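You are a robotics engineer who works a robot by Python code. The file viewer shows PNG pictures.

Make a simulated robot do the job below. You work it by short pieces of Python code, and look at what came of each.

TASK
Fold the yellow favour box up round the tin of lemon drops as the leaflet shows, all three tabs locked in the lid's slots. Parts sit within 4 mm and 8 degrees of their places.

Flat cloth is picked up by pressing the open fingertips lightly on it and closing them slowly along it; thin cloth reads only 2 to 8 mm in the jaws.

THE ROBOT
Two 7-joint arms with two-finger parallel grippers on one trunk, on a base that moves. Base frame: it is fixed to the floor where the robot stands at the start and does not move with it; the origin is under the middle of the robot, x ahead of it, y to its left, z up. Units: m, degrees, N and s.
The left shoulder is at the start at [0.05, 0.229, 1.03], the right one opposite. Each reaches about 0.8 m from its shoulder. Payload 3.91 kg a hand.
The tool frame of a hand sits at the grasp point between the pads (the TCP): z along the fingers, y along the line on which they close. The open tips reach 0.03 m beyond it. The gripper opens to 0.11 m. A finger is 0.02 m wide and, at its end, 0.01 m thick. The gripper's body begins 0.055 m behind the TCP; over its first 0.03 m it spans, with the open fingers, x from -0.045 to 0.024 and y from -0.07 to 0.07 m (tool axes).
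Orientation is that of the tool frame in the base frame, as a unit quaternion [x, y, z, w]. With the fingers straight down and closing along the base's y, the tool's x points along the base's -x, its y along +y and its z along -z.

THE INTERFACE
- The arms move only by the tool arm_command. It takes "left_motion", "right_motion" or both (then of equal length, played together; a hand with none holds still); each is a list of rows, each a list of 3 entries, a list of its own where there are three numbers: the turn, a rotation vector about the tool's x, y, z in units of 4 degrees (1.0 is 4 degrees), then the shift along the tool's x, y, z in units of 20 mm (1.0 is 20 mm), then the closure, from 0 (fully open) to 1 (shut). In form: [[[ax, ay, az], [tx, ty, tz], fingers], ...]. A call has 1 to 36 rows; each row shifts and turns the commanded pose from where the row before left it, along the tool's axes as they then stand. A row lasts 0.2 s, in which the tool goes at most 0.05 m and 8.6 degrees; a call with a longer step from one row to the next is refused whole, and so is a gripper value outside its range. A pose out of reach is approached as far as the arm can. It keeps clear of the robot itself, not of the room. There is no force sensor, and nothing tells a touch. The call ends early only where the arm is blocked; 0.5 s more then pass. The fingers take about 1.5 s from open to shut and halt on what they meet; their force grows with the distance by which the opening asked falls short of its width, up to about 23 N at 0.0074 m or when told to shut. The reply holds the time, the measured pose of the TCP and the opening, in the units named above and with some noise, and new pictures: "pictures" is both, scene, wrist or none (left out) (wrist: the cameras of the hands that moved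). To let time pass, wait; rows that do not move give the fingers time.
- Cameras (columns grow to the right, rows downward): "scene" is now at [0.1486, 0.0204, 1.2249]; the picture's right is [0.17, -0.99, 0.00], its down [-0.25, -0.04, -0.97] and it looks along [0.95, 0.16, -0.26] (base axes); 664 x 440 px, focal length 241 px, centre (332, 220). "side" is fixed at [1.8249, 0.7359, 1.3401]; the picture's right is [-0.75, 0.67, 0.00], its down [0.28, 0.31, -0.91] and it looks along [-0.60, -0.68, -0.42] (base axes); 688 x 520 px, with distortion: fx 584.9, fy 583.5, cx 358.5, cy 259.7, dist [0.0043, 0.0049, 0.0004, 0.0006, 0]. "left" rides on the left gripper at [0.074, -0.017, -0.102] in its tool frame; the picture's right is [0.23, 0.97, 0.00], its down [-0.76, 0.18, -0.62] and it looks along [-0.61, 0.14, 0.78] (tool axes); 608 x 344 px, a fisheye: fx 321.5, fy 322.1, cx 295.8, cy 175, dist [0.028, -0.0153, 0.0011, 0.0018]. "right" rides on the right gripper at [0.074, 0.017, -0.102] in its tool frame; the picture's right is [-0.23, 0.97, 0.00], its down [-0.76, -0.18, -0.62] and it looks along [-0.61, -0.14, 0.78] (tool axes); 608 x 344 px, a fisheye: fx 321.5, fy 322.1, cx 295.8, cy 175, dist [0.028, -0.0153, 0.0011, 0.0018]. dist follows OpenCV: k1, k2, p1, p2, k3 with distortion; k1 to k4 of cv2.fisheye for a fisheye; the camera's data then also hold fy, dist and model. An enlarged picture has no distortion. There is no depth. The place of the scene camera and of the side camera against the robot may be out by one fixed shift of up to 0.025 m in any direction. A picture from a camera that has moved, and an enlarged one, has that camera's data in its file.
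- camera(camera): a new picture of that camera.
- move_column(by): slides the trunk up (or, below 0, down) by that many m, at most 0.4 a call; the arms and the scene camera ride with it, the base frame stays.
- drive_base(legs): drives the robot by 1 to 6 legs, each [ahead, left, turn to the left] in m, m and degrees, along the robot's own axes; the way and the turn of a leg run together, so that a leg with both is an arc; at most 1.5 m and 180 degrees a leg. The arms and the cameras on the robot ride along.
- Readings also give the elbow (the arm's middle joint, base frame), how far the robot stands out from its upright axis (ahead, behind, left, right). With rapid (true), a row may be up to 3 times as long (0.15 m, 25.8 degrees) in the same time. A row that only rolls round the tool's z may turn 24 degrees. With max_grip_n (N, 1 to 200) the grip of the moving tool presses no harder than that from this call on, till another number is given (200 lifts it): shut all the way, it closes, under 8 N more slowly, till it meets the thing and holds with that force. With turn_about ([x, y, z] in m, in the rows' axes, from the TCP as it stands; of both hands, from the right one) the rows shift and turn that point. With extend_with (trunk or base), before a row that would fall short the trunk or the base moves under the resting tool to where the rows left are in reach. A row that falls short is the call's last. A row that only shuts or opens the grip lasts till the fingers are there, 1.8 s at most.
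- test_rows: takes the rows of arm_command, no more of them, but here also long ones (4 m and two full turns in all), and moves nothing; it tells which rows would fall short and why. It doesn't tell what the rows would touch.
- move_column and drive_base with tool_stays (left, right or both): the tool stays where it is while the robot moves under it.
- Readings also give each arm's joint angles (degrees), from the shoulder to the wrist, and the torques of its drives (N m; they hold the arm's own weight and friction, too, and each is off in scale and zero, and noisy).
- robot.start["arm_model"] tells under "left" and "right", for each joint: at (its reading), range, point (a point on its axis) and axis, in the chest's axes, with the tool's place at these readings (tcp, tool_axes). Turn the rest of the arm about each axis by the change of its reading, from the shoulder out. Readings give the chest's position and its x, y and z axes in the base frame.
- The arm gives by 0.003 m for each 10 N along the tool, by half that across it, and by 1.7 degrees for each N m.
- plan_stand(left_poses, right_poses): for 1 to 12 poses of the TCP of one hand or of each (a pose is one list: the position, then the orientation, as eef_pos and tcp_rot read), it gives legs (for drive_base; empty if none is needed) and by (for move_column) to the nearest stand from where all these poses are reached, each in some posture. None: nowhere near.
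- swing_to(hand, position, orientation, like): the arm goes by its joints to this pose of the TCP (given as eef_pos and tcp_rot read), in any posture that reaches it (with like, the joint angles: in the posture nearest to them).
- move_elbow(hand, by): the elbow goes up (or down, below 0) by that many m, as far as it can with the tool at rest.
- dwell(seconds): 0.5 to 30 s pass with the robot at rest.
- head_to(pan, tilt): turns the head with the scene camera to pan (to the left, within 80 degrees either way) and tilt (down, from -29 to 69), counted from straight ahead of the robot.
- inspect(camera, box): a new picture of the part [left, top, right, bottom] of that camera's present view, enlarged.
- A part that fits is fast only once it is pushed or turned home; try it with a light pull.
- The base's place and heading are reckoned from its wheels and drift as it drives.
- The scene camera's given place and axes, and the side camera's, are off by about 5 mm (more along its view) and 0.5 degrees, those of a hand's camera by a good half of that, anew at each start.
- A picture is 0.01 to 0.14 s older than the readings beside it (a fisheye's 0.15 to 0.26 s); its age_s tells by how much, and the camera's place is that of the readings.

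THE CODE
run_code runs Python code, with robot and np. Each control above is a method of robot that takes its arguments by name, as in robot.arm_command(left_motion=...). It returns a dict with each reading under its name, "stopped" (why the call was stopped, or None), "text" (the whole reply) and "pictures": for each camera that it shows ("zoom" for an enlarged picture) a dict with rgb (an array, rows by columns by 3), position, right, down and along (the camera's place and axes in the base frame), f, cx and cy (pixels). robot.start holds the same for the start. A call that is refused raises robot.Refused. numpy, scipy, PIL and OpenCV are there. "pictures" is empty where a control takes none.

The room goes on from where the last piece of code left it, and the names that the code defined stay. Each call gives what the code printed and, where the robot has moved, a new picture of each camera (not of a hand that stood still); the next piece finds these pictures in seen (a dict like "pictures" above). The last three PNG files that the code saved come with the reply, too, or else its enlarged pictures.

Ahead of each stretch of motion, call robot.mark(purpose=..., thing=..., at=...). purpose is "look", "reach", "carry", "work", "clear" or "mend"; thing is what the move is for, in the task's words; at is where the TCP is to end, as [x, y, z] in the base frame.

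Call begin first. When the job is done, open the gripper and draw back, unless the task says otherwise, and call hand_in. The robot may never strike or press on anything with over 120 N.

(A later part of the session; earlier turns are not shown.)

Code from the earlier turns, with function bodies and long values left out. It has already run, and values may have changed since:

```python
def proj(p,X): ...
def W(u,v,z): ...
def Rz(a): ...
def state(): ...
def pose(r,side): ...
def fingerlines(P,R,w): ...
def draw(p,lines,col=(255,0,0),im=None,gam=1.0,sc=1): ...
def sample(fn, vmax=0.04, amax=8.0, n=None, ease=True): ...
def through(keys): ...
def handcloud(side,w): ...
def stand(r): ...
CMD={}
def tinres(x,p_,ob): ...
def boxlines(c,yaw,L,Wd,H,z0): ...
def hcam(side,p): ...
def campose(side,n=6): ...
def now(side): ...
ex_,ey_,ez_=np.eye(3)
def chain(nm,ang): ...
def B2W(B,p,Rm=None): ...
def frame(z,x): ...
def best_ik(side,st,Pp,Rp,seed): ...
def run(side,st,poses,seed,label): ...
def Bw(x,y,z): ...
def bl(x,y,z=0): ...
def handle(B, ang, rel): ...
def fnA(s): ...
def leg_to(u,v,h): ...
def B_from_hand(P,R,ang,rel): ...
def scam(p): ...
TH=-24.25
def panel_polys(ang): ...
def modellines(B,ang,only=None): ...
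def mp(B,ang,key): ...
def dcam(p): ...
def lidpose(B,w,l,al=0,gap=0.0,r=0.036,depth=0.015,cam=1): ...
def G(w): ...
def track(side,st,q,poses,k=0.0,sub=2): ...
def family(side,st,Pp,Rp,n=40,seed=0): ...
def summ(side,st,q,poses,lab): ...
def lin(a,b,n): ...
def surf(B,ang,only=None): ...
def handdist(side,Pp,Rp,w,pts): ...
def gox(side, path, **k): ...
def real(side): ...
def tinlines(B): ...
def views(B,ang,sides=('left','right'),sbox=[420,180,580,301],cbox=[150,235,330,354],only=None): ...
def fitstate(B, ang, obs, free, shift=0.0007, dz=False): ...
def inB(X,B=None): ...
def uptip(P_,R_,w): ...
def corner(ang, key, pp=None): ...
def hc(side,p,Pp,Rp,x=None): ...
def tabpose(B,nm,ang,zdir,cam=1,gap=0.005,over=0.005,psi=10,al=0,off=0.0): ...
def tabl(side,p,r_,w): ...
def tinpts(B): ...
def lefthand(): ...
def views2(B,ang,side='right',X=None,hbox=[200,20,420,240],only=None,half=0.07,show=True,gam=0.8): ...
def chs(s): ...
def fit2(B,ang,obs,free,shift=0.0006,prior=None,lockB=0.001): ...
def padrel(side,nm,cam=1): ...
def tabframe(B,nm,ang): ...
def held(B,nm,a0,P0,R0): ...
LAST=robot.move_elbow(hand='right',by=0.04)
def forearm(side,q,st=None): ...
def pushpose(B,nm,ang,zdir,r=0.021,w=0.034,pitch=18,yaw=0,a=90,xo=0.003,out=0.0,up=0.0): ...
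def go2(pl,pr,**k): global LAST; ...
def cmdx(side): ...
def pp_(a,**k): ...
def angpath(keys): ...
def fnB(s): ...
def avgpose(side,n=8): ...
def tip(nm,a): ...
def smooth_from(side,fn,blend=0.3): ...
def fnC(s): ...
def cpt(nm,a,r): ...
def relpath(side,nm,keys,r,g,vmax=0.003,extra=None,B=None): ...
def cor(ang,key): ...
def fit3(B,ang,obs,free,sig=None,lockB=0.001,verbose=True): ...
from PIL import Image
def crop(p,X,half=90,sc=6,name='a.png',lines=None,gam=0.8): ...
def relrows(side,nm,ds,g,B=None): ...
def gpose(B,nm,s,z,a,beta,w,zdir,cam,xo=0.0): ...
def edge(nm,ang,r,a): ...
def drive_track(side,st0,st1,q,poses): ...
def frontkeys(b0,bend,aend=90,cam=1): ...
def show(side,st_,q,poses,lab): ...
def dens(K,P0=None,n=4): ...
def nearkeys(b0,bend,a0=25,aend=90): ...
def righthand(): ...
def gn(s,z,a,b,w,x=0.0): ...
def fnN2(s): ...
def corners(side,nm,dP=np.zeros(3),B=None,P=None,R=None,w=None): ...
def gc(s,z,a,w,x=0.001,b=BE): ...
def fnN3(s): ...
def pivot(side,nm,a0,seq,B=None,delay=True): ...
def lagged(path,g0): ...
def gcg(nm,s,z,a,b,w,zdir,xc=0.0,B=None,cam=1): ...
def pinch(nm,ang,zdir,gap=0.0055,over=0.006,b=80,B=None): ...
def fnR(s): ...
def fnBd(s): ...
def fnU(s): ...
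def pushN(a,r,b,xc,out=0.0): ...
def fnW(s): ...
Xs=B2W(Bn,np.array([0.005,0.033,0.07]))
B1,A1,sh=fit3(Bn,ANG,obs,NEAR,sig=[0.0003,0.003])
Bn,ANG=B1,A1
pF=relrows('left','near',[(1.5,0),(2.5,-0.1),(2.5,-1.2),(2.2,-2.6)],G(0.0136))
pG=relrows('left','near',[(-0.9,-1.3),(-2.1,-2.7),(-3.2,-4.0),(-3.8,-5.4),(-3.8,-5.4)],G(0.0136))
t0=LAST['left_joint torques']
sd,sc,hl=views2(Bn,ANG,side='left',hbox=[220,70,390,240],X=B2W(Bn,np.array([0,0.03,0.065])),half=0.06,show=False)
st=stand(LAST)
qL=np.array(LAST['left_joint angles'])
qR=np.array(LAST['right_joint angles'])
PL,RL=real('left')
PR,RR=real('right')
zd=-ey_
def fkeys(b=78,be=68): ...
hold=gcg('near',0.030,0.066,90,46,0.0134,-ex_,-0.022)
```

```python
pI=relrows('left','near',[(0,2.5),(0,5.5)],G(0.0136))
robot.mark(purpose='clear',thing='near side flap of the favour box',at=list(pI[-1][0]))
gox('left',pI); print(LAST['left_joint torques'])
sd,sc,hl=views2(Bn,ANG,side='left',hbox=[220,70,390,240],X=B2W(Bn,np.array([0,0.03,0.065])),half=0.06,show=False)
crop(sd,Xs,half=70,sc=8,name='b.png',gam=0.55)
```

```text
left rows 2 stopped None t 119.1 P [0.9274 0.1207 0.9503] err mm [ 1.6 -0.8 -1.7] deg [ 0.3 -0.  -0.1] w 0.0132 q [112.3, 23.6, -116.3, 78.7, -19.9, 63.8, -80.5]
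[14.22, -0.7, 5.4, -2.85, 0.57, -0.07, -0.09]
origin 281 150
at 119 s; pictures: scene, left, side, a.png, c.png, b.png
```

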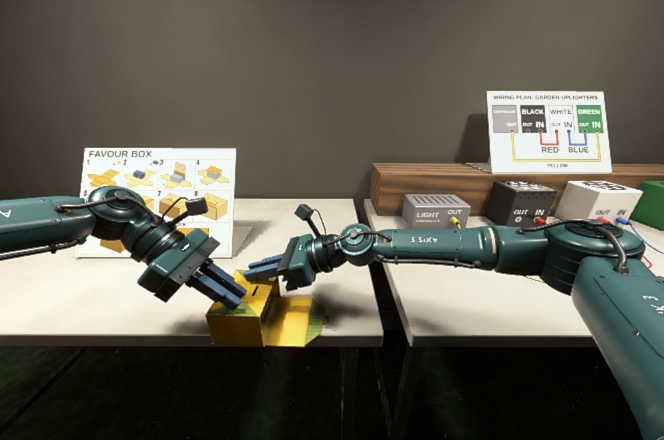

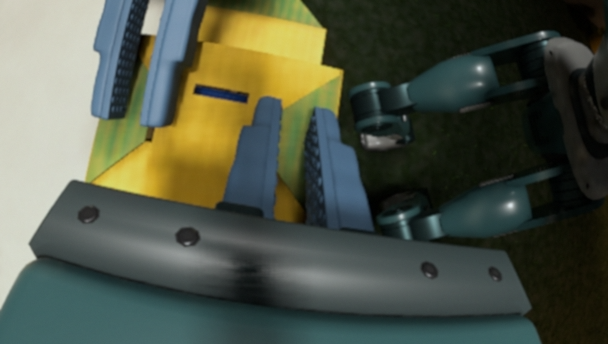

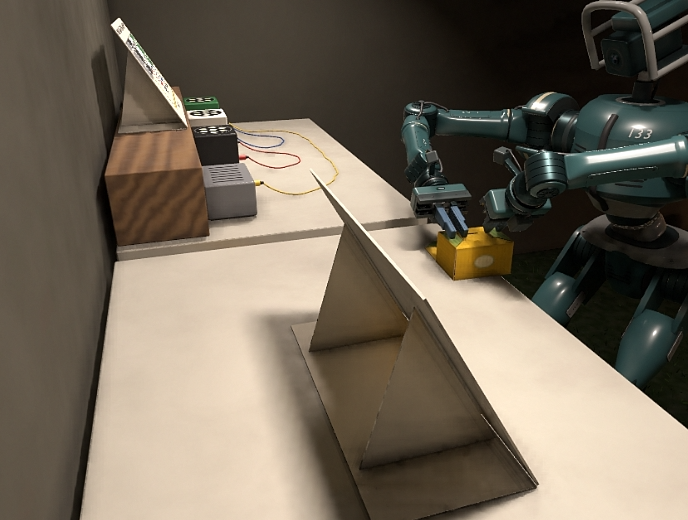

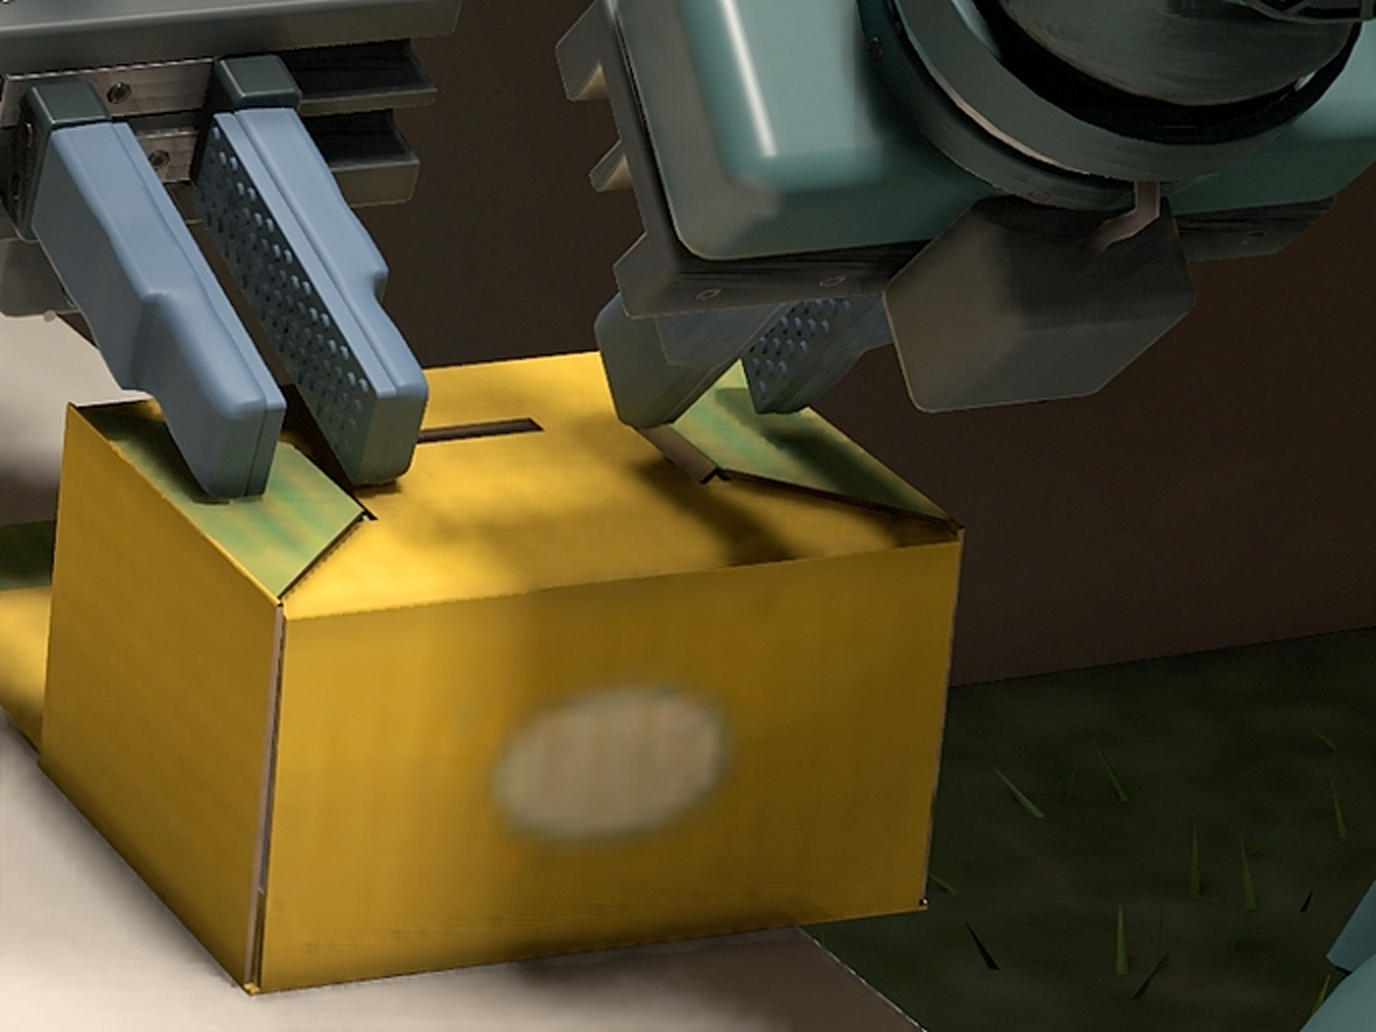

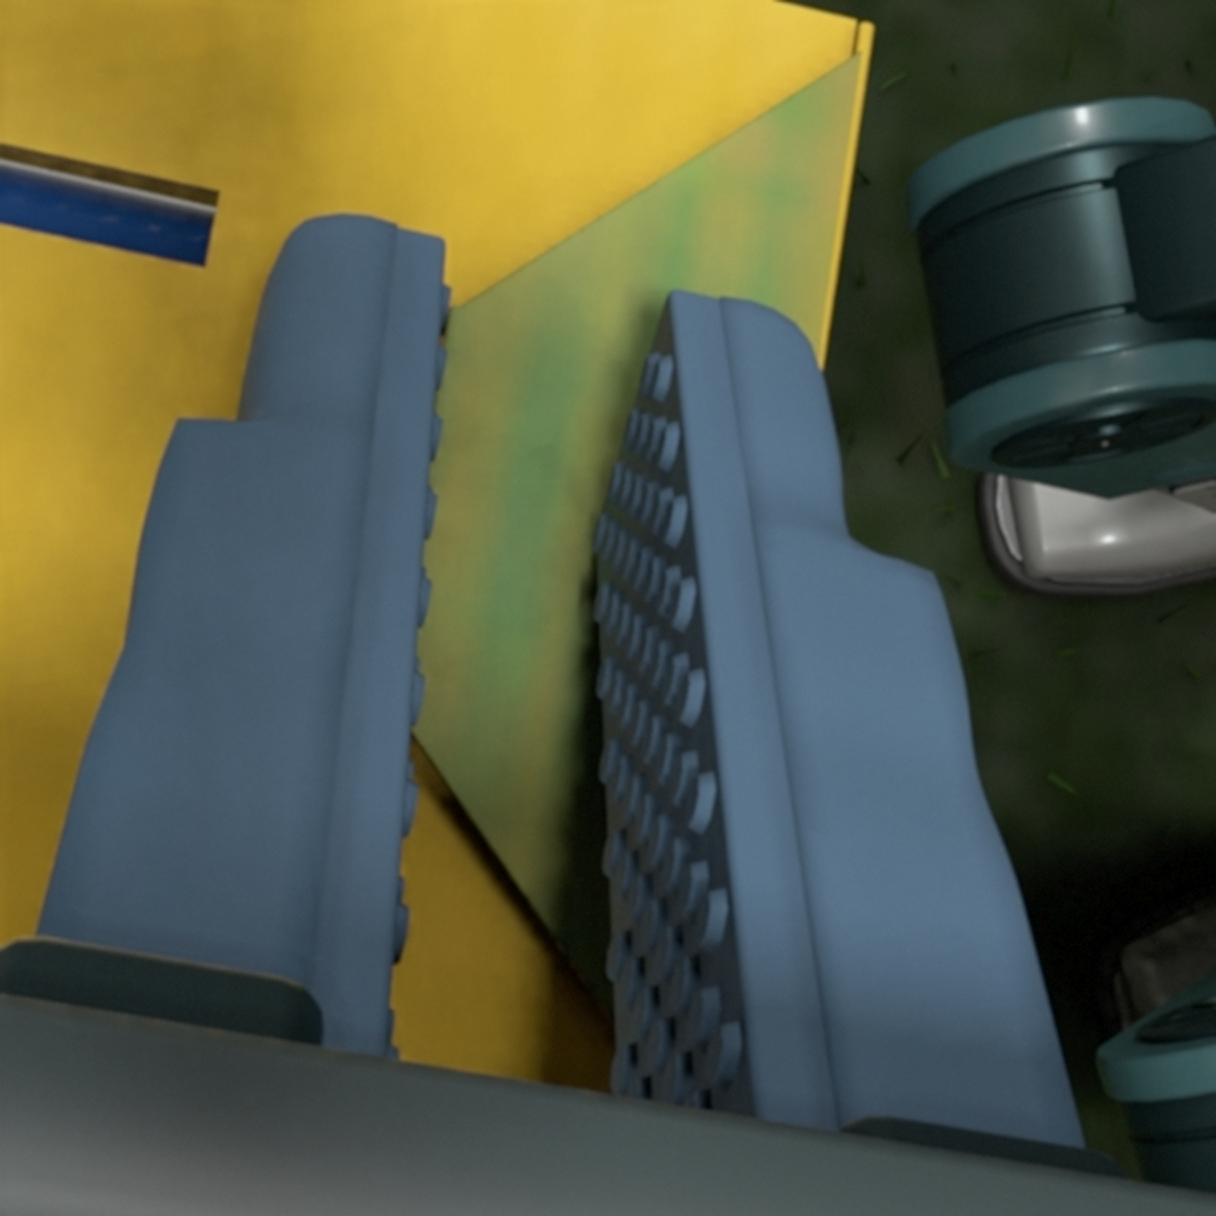

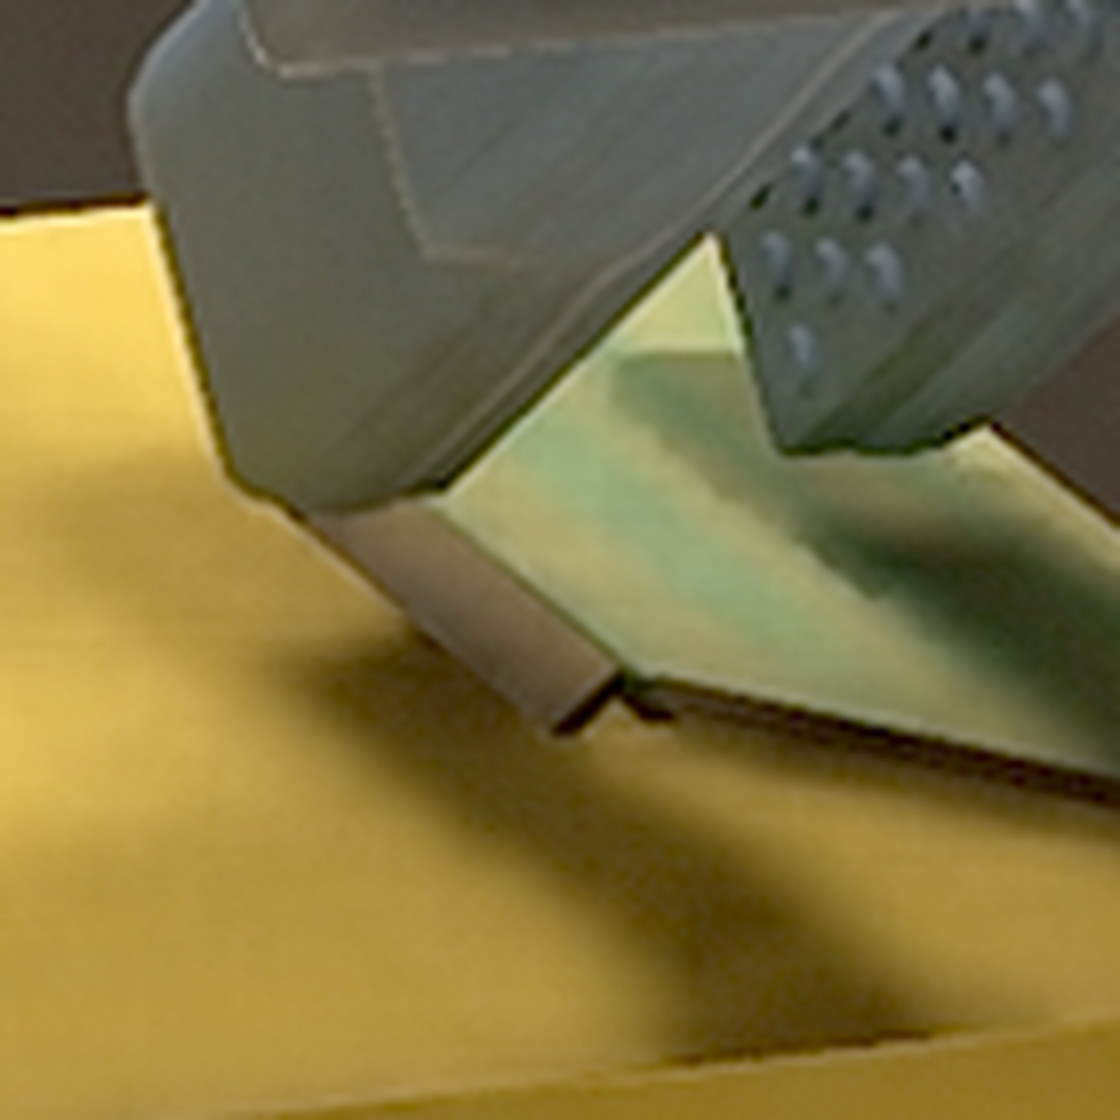

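```python
ANG['near']=[91,87,55]
st=stand(LAST); qL=np.array(LAST['left_joint angles']); qR=np.array(LAST['right_joint angles'])
PL,RL=real('left'); PR,RR=real('right')
def holdpose(z,yaw=20,b=60,X=(0.035,0.014)):
    p,r_=gcg('near',0.0067,0.0,90,b,0.0134,-ex_,0.0,B=np.zeros(4))
    Rm=Rz(yaw); return B2W(Bn,np.array([X[0],X[1],z])+Rm@p,Rm@r_)
hov=holdpose(0.078)
def ride(P,R,st0,st1):
    a0=TH+st0[2]; a1=TH+st1[2]; Rm=Rz(a1-a0)
    c0=W(st0[0],st0[1],0); c1=W(st1[0],st1[1],0); c0[2]=c1[2]=0
    return c1+Rm@(P-c0),Rm@R
st1=(st[0]-0.135,st[1]+0.17,st[2]-13,st[3])
Rb=Rz(Bn[3])
pre=(B2W(Bn,np.array([-0.165,-0.005,0.105])),Rz(-32)@RR)
post=ride(*pre,st,st1); print(inB(post[0]),(Rb.T@post[1]).round(2))
pRt=sample(through([(0,PR,RR,G(0.014)),(0.18,PR+ez_*0.014-Rb@ex_*0.006,RR,G(0.014)),(1,*pre,G(0.026))]),vmax=0.03)
pRt=[(p,r_,G(0.014) if i<2 else G(0.026)) for i,(p,r_,g) in enumerate(pRt)]
pLt=sample(through([(0,PL,RL,G(0.0136)),(0.3,PL+ez_*0.008+Rb@ex_*0.006,RL,G(0.0136)),(1,*hov,G(0.0136))]),n=len(pRt))
pts=surf(Bn,ANG)
print(len(pRt),[min(handdist('right',p,r_,0.026,pts).values()) for p,r_,g in pRt],[min(handdist('left',p,r_,0.0136,pts).values()) for p,r_,g in pLt])
QR=show('right',st,qR,[(p,r_) for p,r_,g in pRt],'R out'); QL=show('left',st,qL,[(p,r_) for p,r_,g in pLt],'L hov')
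qL1=drive_track('left',st,st1,QL[-1],[hov]*10); print(qL1.round(),forearm('left',qL1,st1))
K=fkeys()
Q=show('right',st1,QR[-1],dens([gcg('front',0.11,0.05,45,70,0.026,zd,-0.085)]+K,post,n=5),'front'); print(Q[::5].round().astype(int))
lh=handcloud('left',0.0134)@holdpose(0.066)[1].T+holdpose(0.066)[0]
print([min(handdist('right',p,r_,0.026,lh).values()) for p,r_ in K], handdist('right',*post,0.026,lh))
print(leg_to(*st1[:3]))
```

```text
[[-110.6  147.   105. ]] [[ 0.22 -0.71  0.67]
 [-0.22 -0.71 -0.67]
 [ 0.95 -0.   -0.31]]
7 [15.0, 17.1, 18.9, 28.7, 50.7, 76.0, 86.2] [13.1, 14.1, 14.4, 14.2, 13.5, 13.8, 13.3]
R out margin [31, 72, 0, 7, 128, 92, 88] min|j6| 5.0 maxstep 18.0 fore 114.0 end [138, 69, -147, 137, 4, -23, -84]
L hov margin [57, 47, 31, 58, 144, 50, 91] min|j6| 47.0 maxstep 4.0 fore 152.0 end [108, 36, -114, 86, -14, 47, -78]
[ 105.   18. -115.   65.  -12.   40.  -71.] 152.0
front margin [44, 44, 3, 5, 130, 30, 81] min|j6| 33.0 maxstep 13.0 fore 142.0 end [113, 23, -122, 107, 33, -75, -67]
[[ 126   70 -138  138   -1  -33  -72]
 [  99   56 -120  135   -7  -73  -19]
 [  80   53 -117  127  -30  -79   15]
 [  83   52 -116  123  -26  -75   12]
 [  94   50 -118  125  -11  -74  -11]
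 [ 110   43 -124  118    8  -72  -45]
 [ 116   32 -135  116   15  -79  -73]
 [ 116   25 -142  114   18  -83  -85]
 [ 112   39 -133  117    8  -76  -59]
 [ 111   37 -132  117   10  -77  -59]
 [ 115   31 -126  114   25  -75  -65]
 [ 115   25 -122  108   34  -75  -68]
 [ 114   23 -122  107   34  -75  -68]]
[140.8, 131.5, 108.7, 90.0, 75.9, 83.9, 91.1, 86.7, 63.6, 23.1, 11.5, 9.3] {'body': 203.4, 'cam': 248.8, 'f+': 148.9, 'f-': 145.9}
[-0.09116752110893306, 0.19677806944035814, -13.0]
at 119 s; pictures: none, as the robot has not moved
```

```python
st1=(st[0]-0.16,st[1]+0.17,st[2]-13,st[3])
pre=(B2W(Bn,np.array([-0.150,-0.070,0.100])),Rz(-32)@RR)
post=ride(*pre,st,st1); print(inB(post[0]))
pRt=sample(through([(0,PR,RR,G(0.014)),(0.18,PR+ez_*0.012-Rb@ex_*0.006,RR,G(0.014)),(1,*pre,G(0.026))]),vmax=0.028)
pRt=[(p,r_,G(0.014) if i<2 else G(0.026)) for i,(p,r_,g) in enumerate(pRt)]
pLt=sample(through([(0,PL,RL,G(0.0136)),(0.3,PL+ez_*0.008+Rb@ex_*0.006,RL,G(0.0136)),(1,*hov,G(0.0136))]),n=len(pRt))
QR=show('right',st,qR,[(p,r_) for p,r_,g in pRt],'R out')
qL1=drive_track('left',st,st1,QL[-1],[hov]*10); print(qL1.round(),forearm('left',qL1,st1))
Q=show('right',st1,QR[-1],dens([gcg('front',0.11,0.05,45,70,0.026,zd,-0.085)]+K,post,n=5),'front')
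lh2=handcloud('left',0.0134)@hov[1].T+hov[0]
cl=[]
for f in np.linspace(0,1,11):
    pz=ride(*pre,st,tuple(np.array(st)+(np.array(st1)-np.array(st))*f)); cl.append(min(min(handdist('right',*pz,0.026,pts).values()),min(handdist('right',*pz,0.026,lh2).values())))
print(cl,[min(handdist('right',p,r_,0.026,pts).values()) for p,r_,g in pRt])
assert min(cl)>30
CMD['right']=pose(LAST,'right'); CMD['left']=pose(LAST,'left')
robot.mark(purpose='clear',thing='far side flap of the favour box',at=list(pre[0]))
go2(pLt,pRt)
print(forearm('right',np.array(LAST['right_joint angles'])))
```

```text
[[-111.7  105.2  100. ]]
R out margin [36, 72, 0, 21, 128, 97, 113] min|j6| 2.0 maxstep 13.0 fore 112.0 end [134, 59, -147, 123, -18, -16, -57]
[ 102.   14. -114.   55.  -11.   45.  -72.] 152.0
front margin [41, 41, 0, 13, 128, 35, 83] min|j6| 27.0 maxstep 11.0 fore 142.0 end [115, 20, -126, 101, 35, -70, -66]
[73.4, 69.5, 65.7, 62.0, 58.2, 54.5, 50.9, 47.2, 44.4, 48.1, 57.0] [13.4, 13.2, 15.0, 20.1, 39.0, 61.6, 73.4]
stopped None
left [0.961  0.1497 0.9506] err mm [ 0.5  0.6 -0.5] w 0.0132 [108.1, 35.8, -115.1, 86.3, -13.0, 46.7, -78.8]
right [ 0.9493 -0.07    0.9481] err mm [ 0.1  0.7 -2. ] w 0.0263 [133.0, 59.3, -146.8, 122.6, -15.6, -15.8, -59.8]
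112.0
at 121 s; pictures: scene, right, left, side
```

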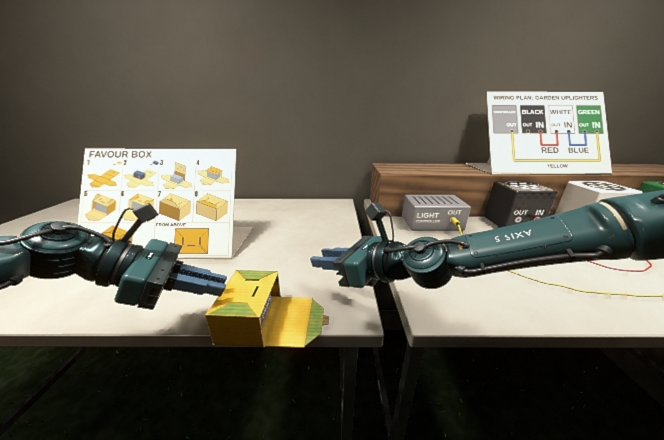

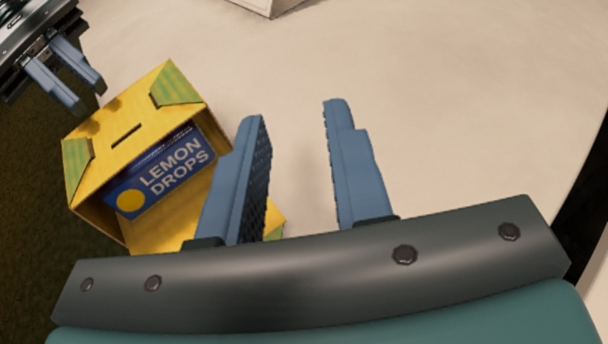

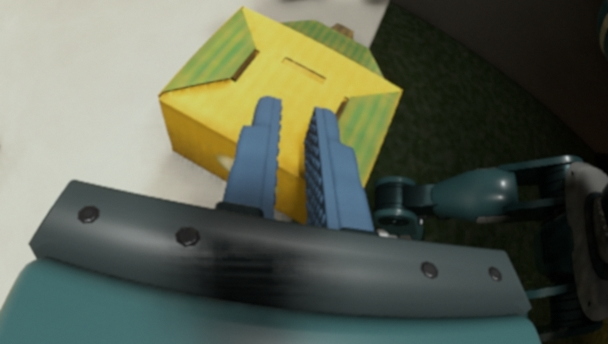

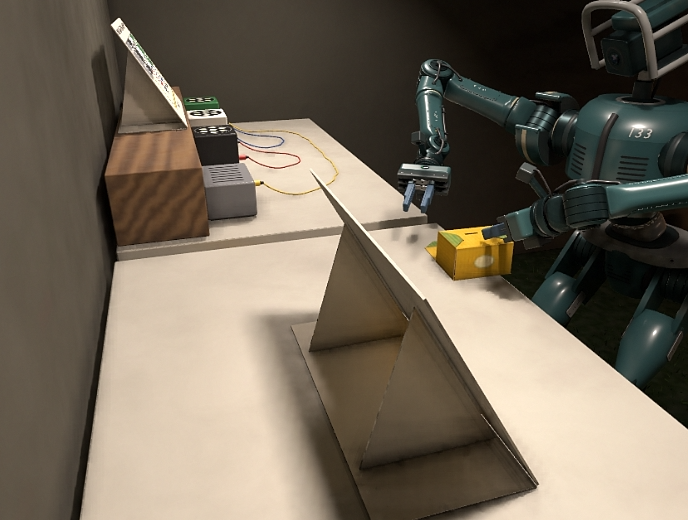

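```python
r=robot.inspect(camera='right',box=[55,50,245,240]); phr=hc('right',r['pictures']['zoom'],*real('right'))
Image.fromarray(draw(phr,tinlines(Bn)+modellines(Bn,ANG,only=['base','near2','far2']),gam=0.6,sc=2)).save('a.png')
r=robot.inspect(camera='left',box=[215,25,365,175]); phl=hc('left',r['pictures']['zoom'],*real('left'))
Image.fromarray(draw(phl,[],gam=0.7,sc=2)).save('b.png')
sd,sc,_=views2(Bn,ANG,side='left',X=B2W(Bn,np.array([-0.03,0.0,0.04])),half=0.1) if False else (None,None,None)
r=robot.inspect(camera='side',box=[415,205,535,296]); sd=dcam(r['pictures']['zoom'])
Image.fromarray(draw(sd,modellines(Bn,ANG)+fingerlines(*real('left'),0.0134),gam=0.8,sc=2)).save('c.png')
```

```text
at 121 s; pictures: a.png, b.png, c.png
```

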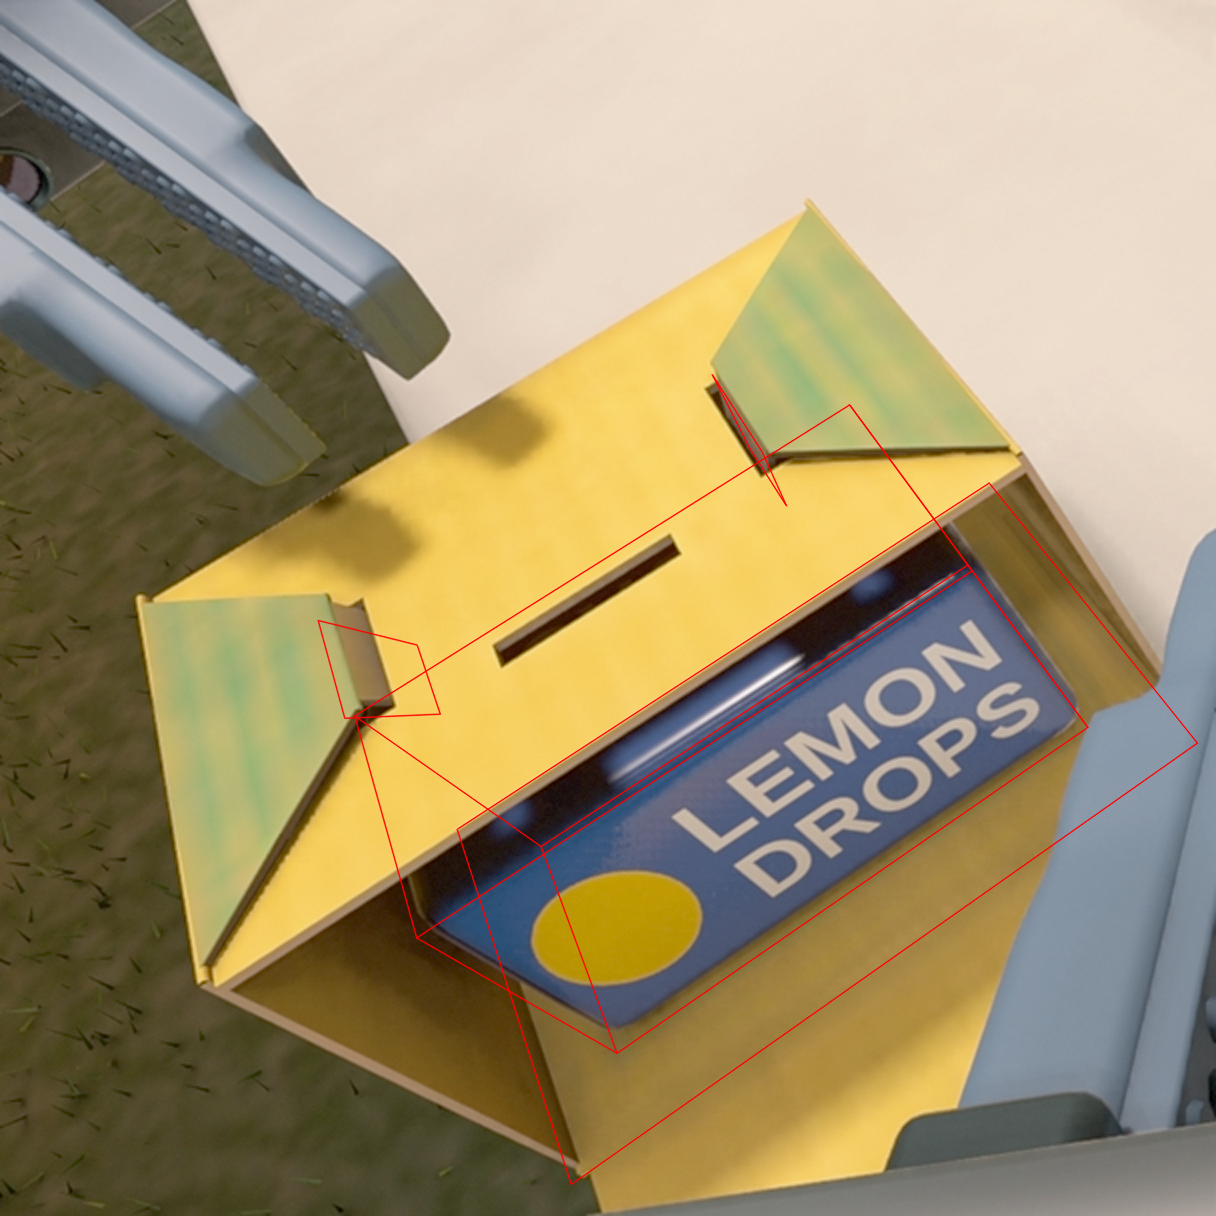

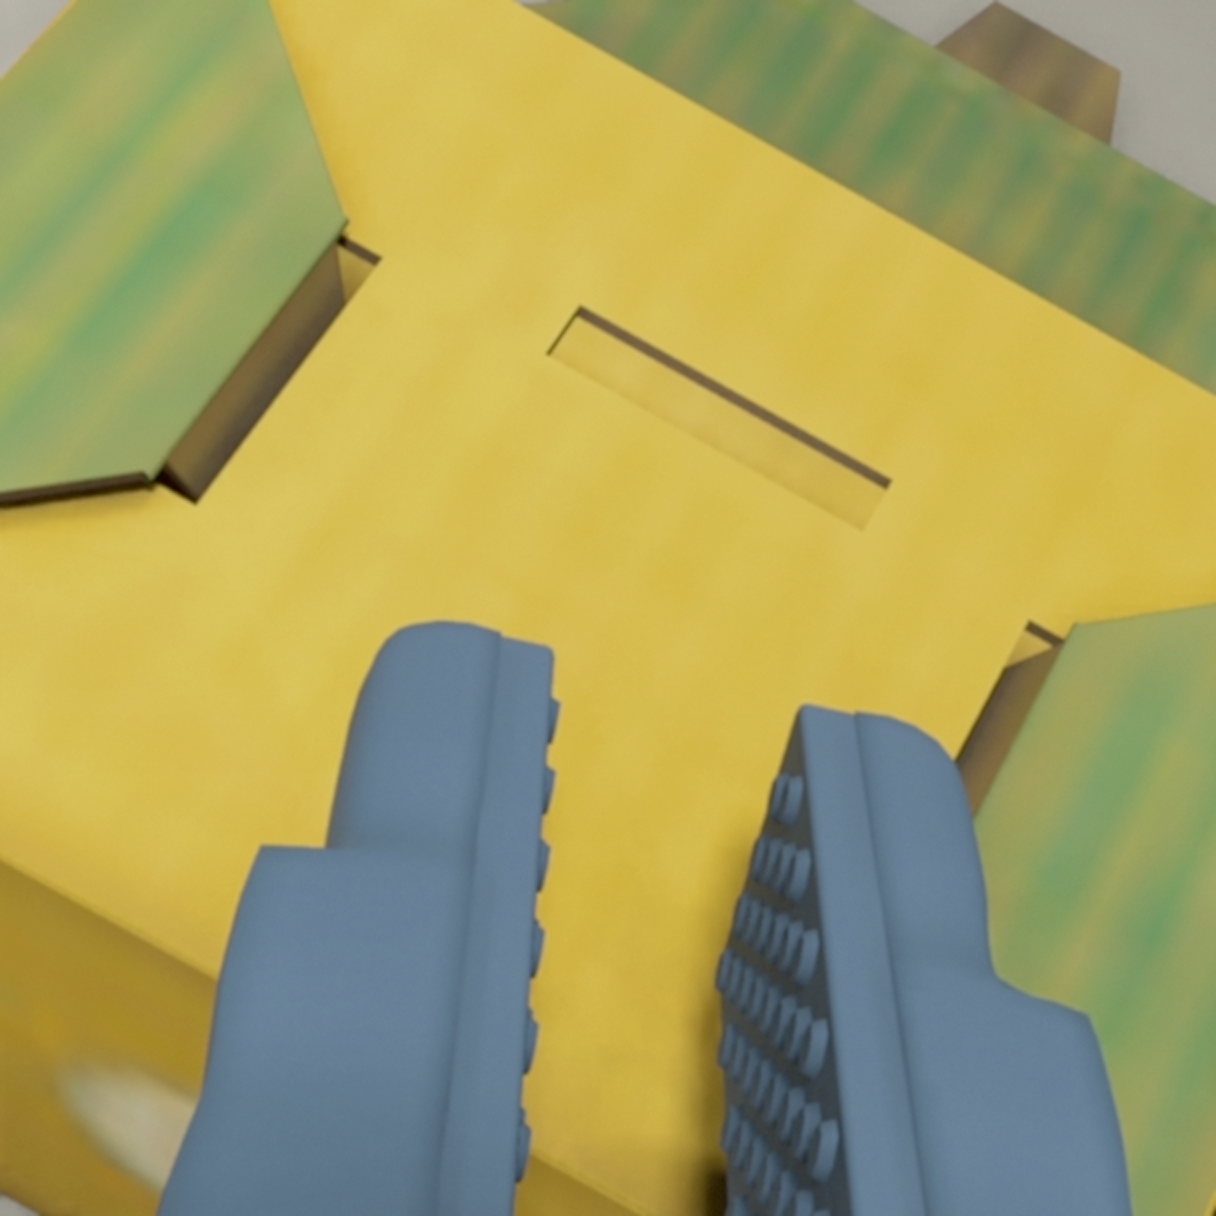

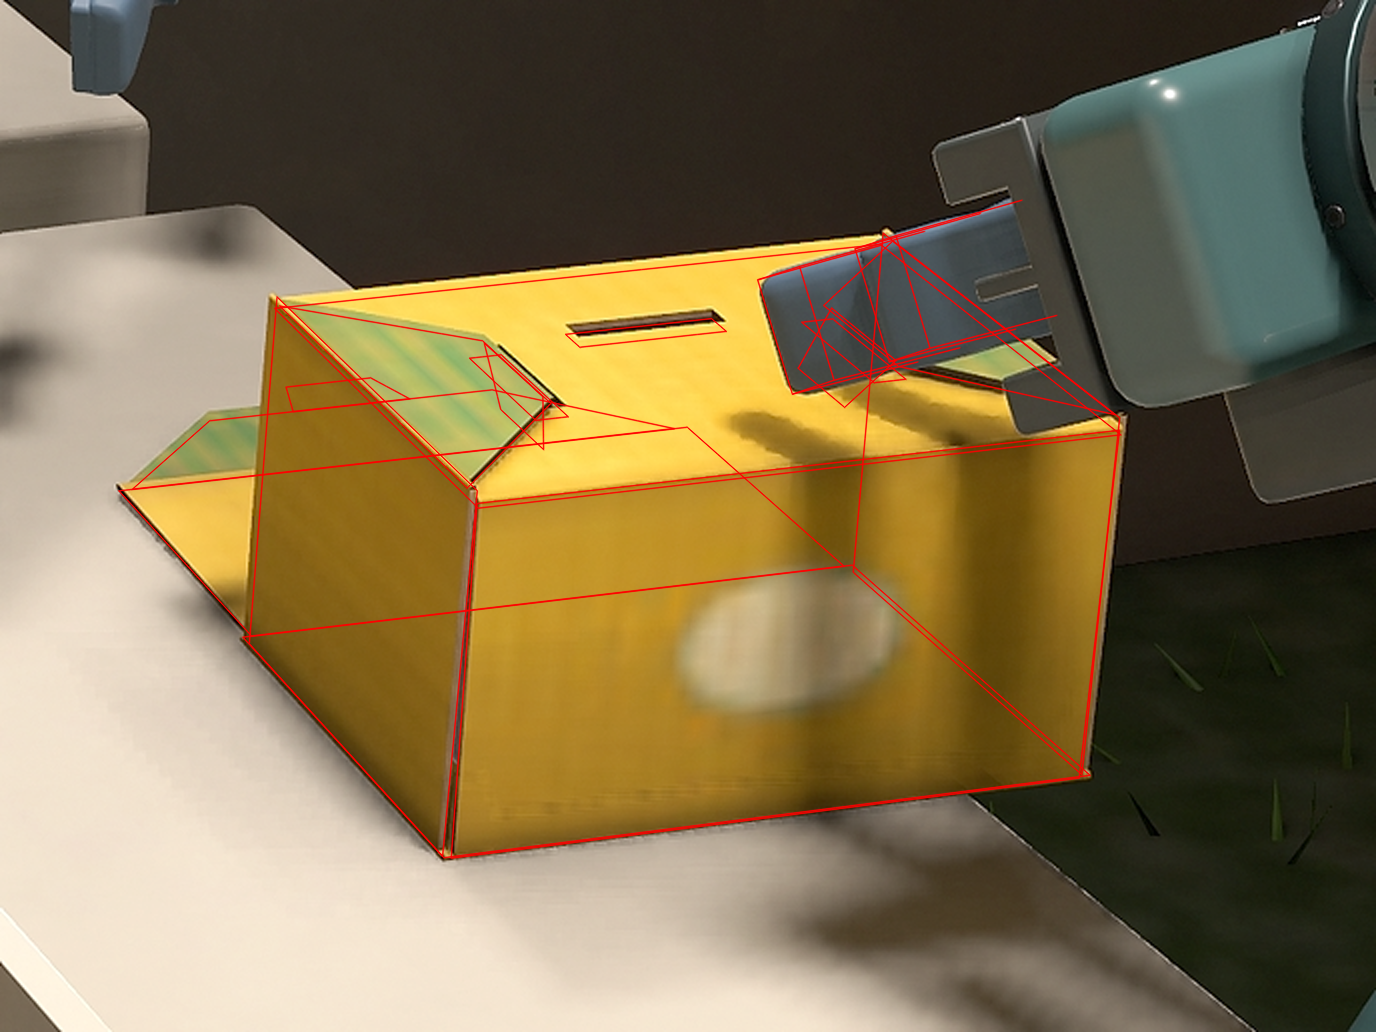

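```python
obs=[(phl,{('sf',1):(381,258),('sf',0):(196,503),('sF',1):(580,306),('sF',0):(547,355),('sF',2):(891,482),('sF',3):(864,529),('sn',1):(1029,621),('far1',2,'o'):(347,220),('far1',1,'o'):(152,478),('near1',1,'o'):(1075,626)})]
B1,A1,sh=fit3(Bn,ANG,obs,[('far',1),('near',1),('far',0),('near',0)],sig=[0.003],lockB=0.0001)
for nm,i0,i1,dobs in [('far',3,2,(6,60)),('near',0,1,(-57,23))]:
    print(nm,'obs',np.degrees(np.arctan2(dobs[1],dobs[0])).round(1),end=' ')
    for t in [45,55,65,75,85,95]:
        A2={k:list(v) for k,v in A1.items()}; A2[nm][2]=t
        a_,b_=[np.ravel(proj(phl,B2W(B1,cor(A2,(nm+'2',i,'o')))-sh[0])) for i in (i0,i1)]
        print(t,np.degrees(np.arctan2(*(b_-a_)[::-1])).round(1),end='; ')
    print()
```

```text
B [ 0.9549  0.0946  0.8492 63.5592] {'back': [90.7, 89.1], 'front': [0.0, 0.0, 0.0], 'near': [91.5, 87.9, 55.0], 'far': [91.6, 88.3, 80.0]} maxres 1.6 shift(box) [[-0.6, 0.8, -0.9]]
far obs 84.3 45 67.7; 55 74.2; 65 81.3; 75 89.4; 85 98.6; 95 109.0; 
near obs 158.0 45 165.8; 55 157.3; 65 148.0; 75 137.9; 85 127.2; 95 116.0;
at 121 s; pictures: none, as the robot has not moved
```

```python
leg=leg_to(*st1[:3]); print(leg)
PLb,RLb=real('left')
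robot.mark(purpose='reach',thing='front wall of the favour box',at=list(post[0]))
LAST=robot.drive_base(legs=[[float(x) for x in leg]],tool_stays='left')
print(LAST['stopped'],stand(LAST),LAST['left_joint angles'],LAST['right_joint angles'])
print(inB(real('left')[0]),inB(PLb),inB(real('right')[0]))
r=robot.inspect(camera='side',box=[405,195,555,308]); sd=dcam(r['pictures']['zoom'])
Image.fromarray(draw(sd,modellines(Bn,ANG)+fingerlines(*real('left'),0.0134)+fingerlines(*real('right'),0.026),gam=0.8,sc=2)).save('c.png')
```

```text
[-0.1155032397385479, 0.2027329819038847, -13.0]
None (np.float64(-0.6064091742305155), np.float64(0.25964699832814087), 7.949999999999999, np.float64(1.0317)) [101.3, 14.1, -112.4, 54.7, -12.9, 44.8, -71.3] [133.0, 59.2, -146.8, 122.6, -15.7, -15.8, -59.7]
[[ 62.   23.1 100.8]] [[ 55.5  21.  101.1]] [[-107.2  104.9   98. ]]
at 127 s; pictures: scene, right, left, side, c.png
```

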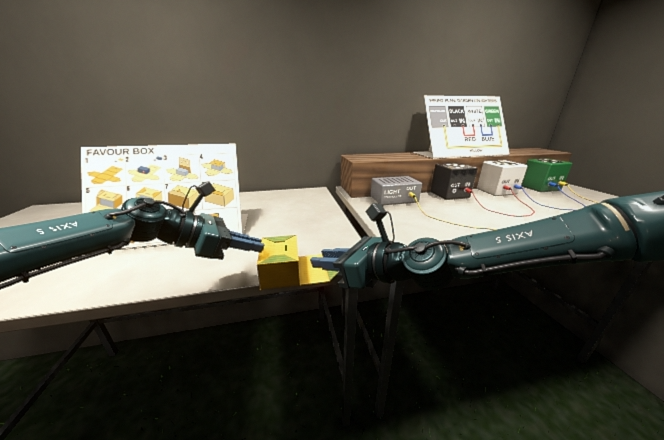

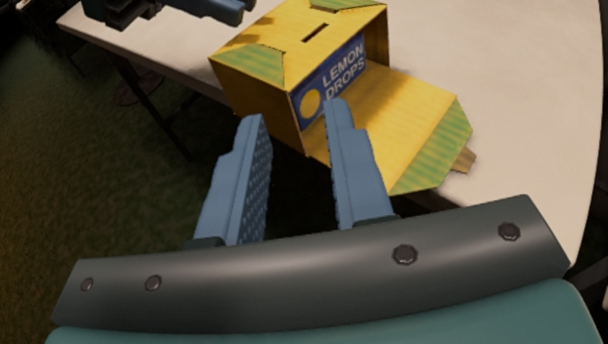

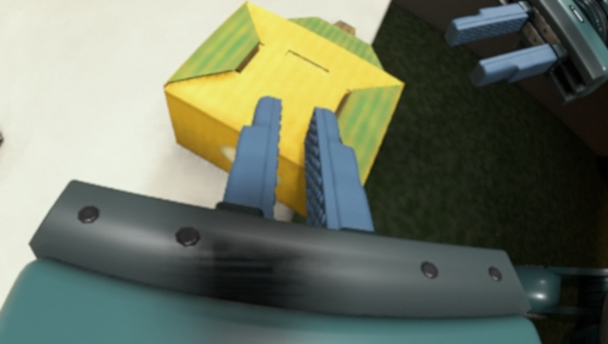

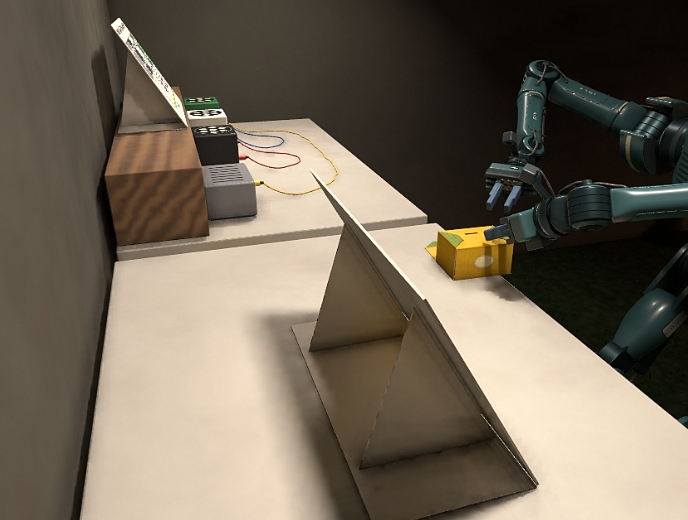

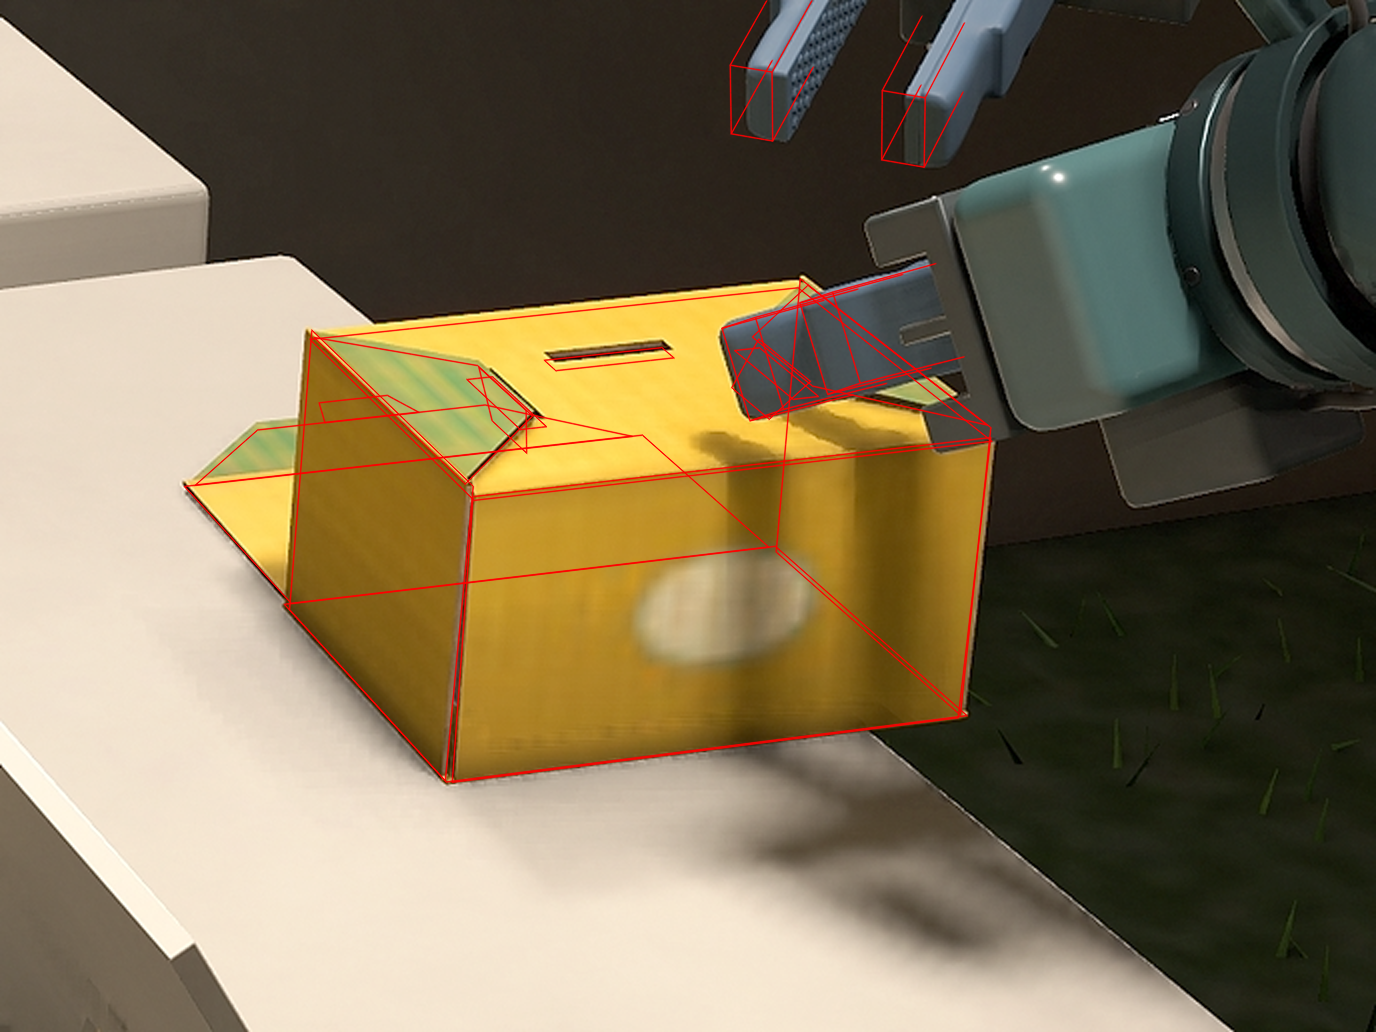

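```python
r=robot.inspect(camera='right',box=[200,0,490,205]); phr=hc('right',r['pictures']['zoom'],*real('right'))
Image.fromarray(draw(phr,modellines(Bn,ANG),gam=0.7,sc=2)).save('a.png')
r=robot.inspect(camera='left',box=[155,0,415,200]); phl=hc('left',r['pictures']['zoom'],*real('left'))
Image.fromarray(draw(phl,modellines(Bn,ANG),gam=0.7,sc=2)).save('b.png')
r=robot.inspect(camera='scene',box=[240,222,350,295]); sc=scam(r['pictures']['zoom'])
Image.fromarray(draw(sc,modellines(Bn,ANG)+fingerlines(*real('left'),0.0134)+fingerlines(*real('right'),0.026),gam=0.9,sc=2)).save('c.png')
print(np.array([campose('right',1)[0] for i in range(5)]).std(0))
```

```text
[0. 0. 0.]
at 127 s; pictures: a.png, b.png, c.png
```

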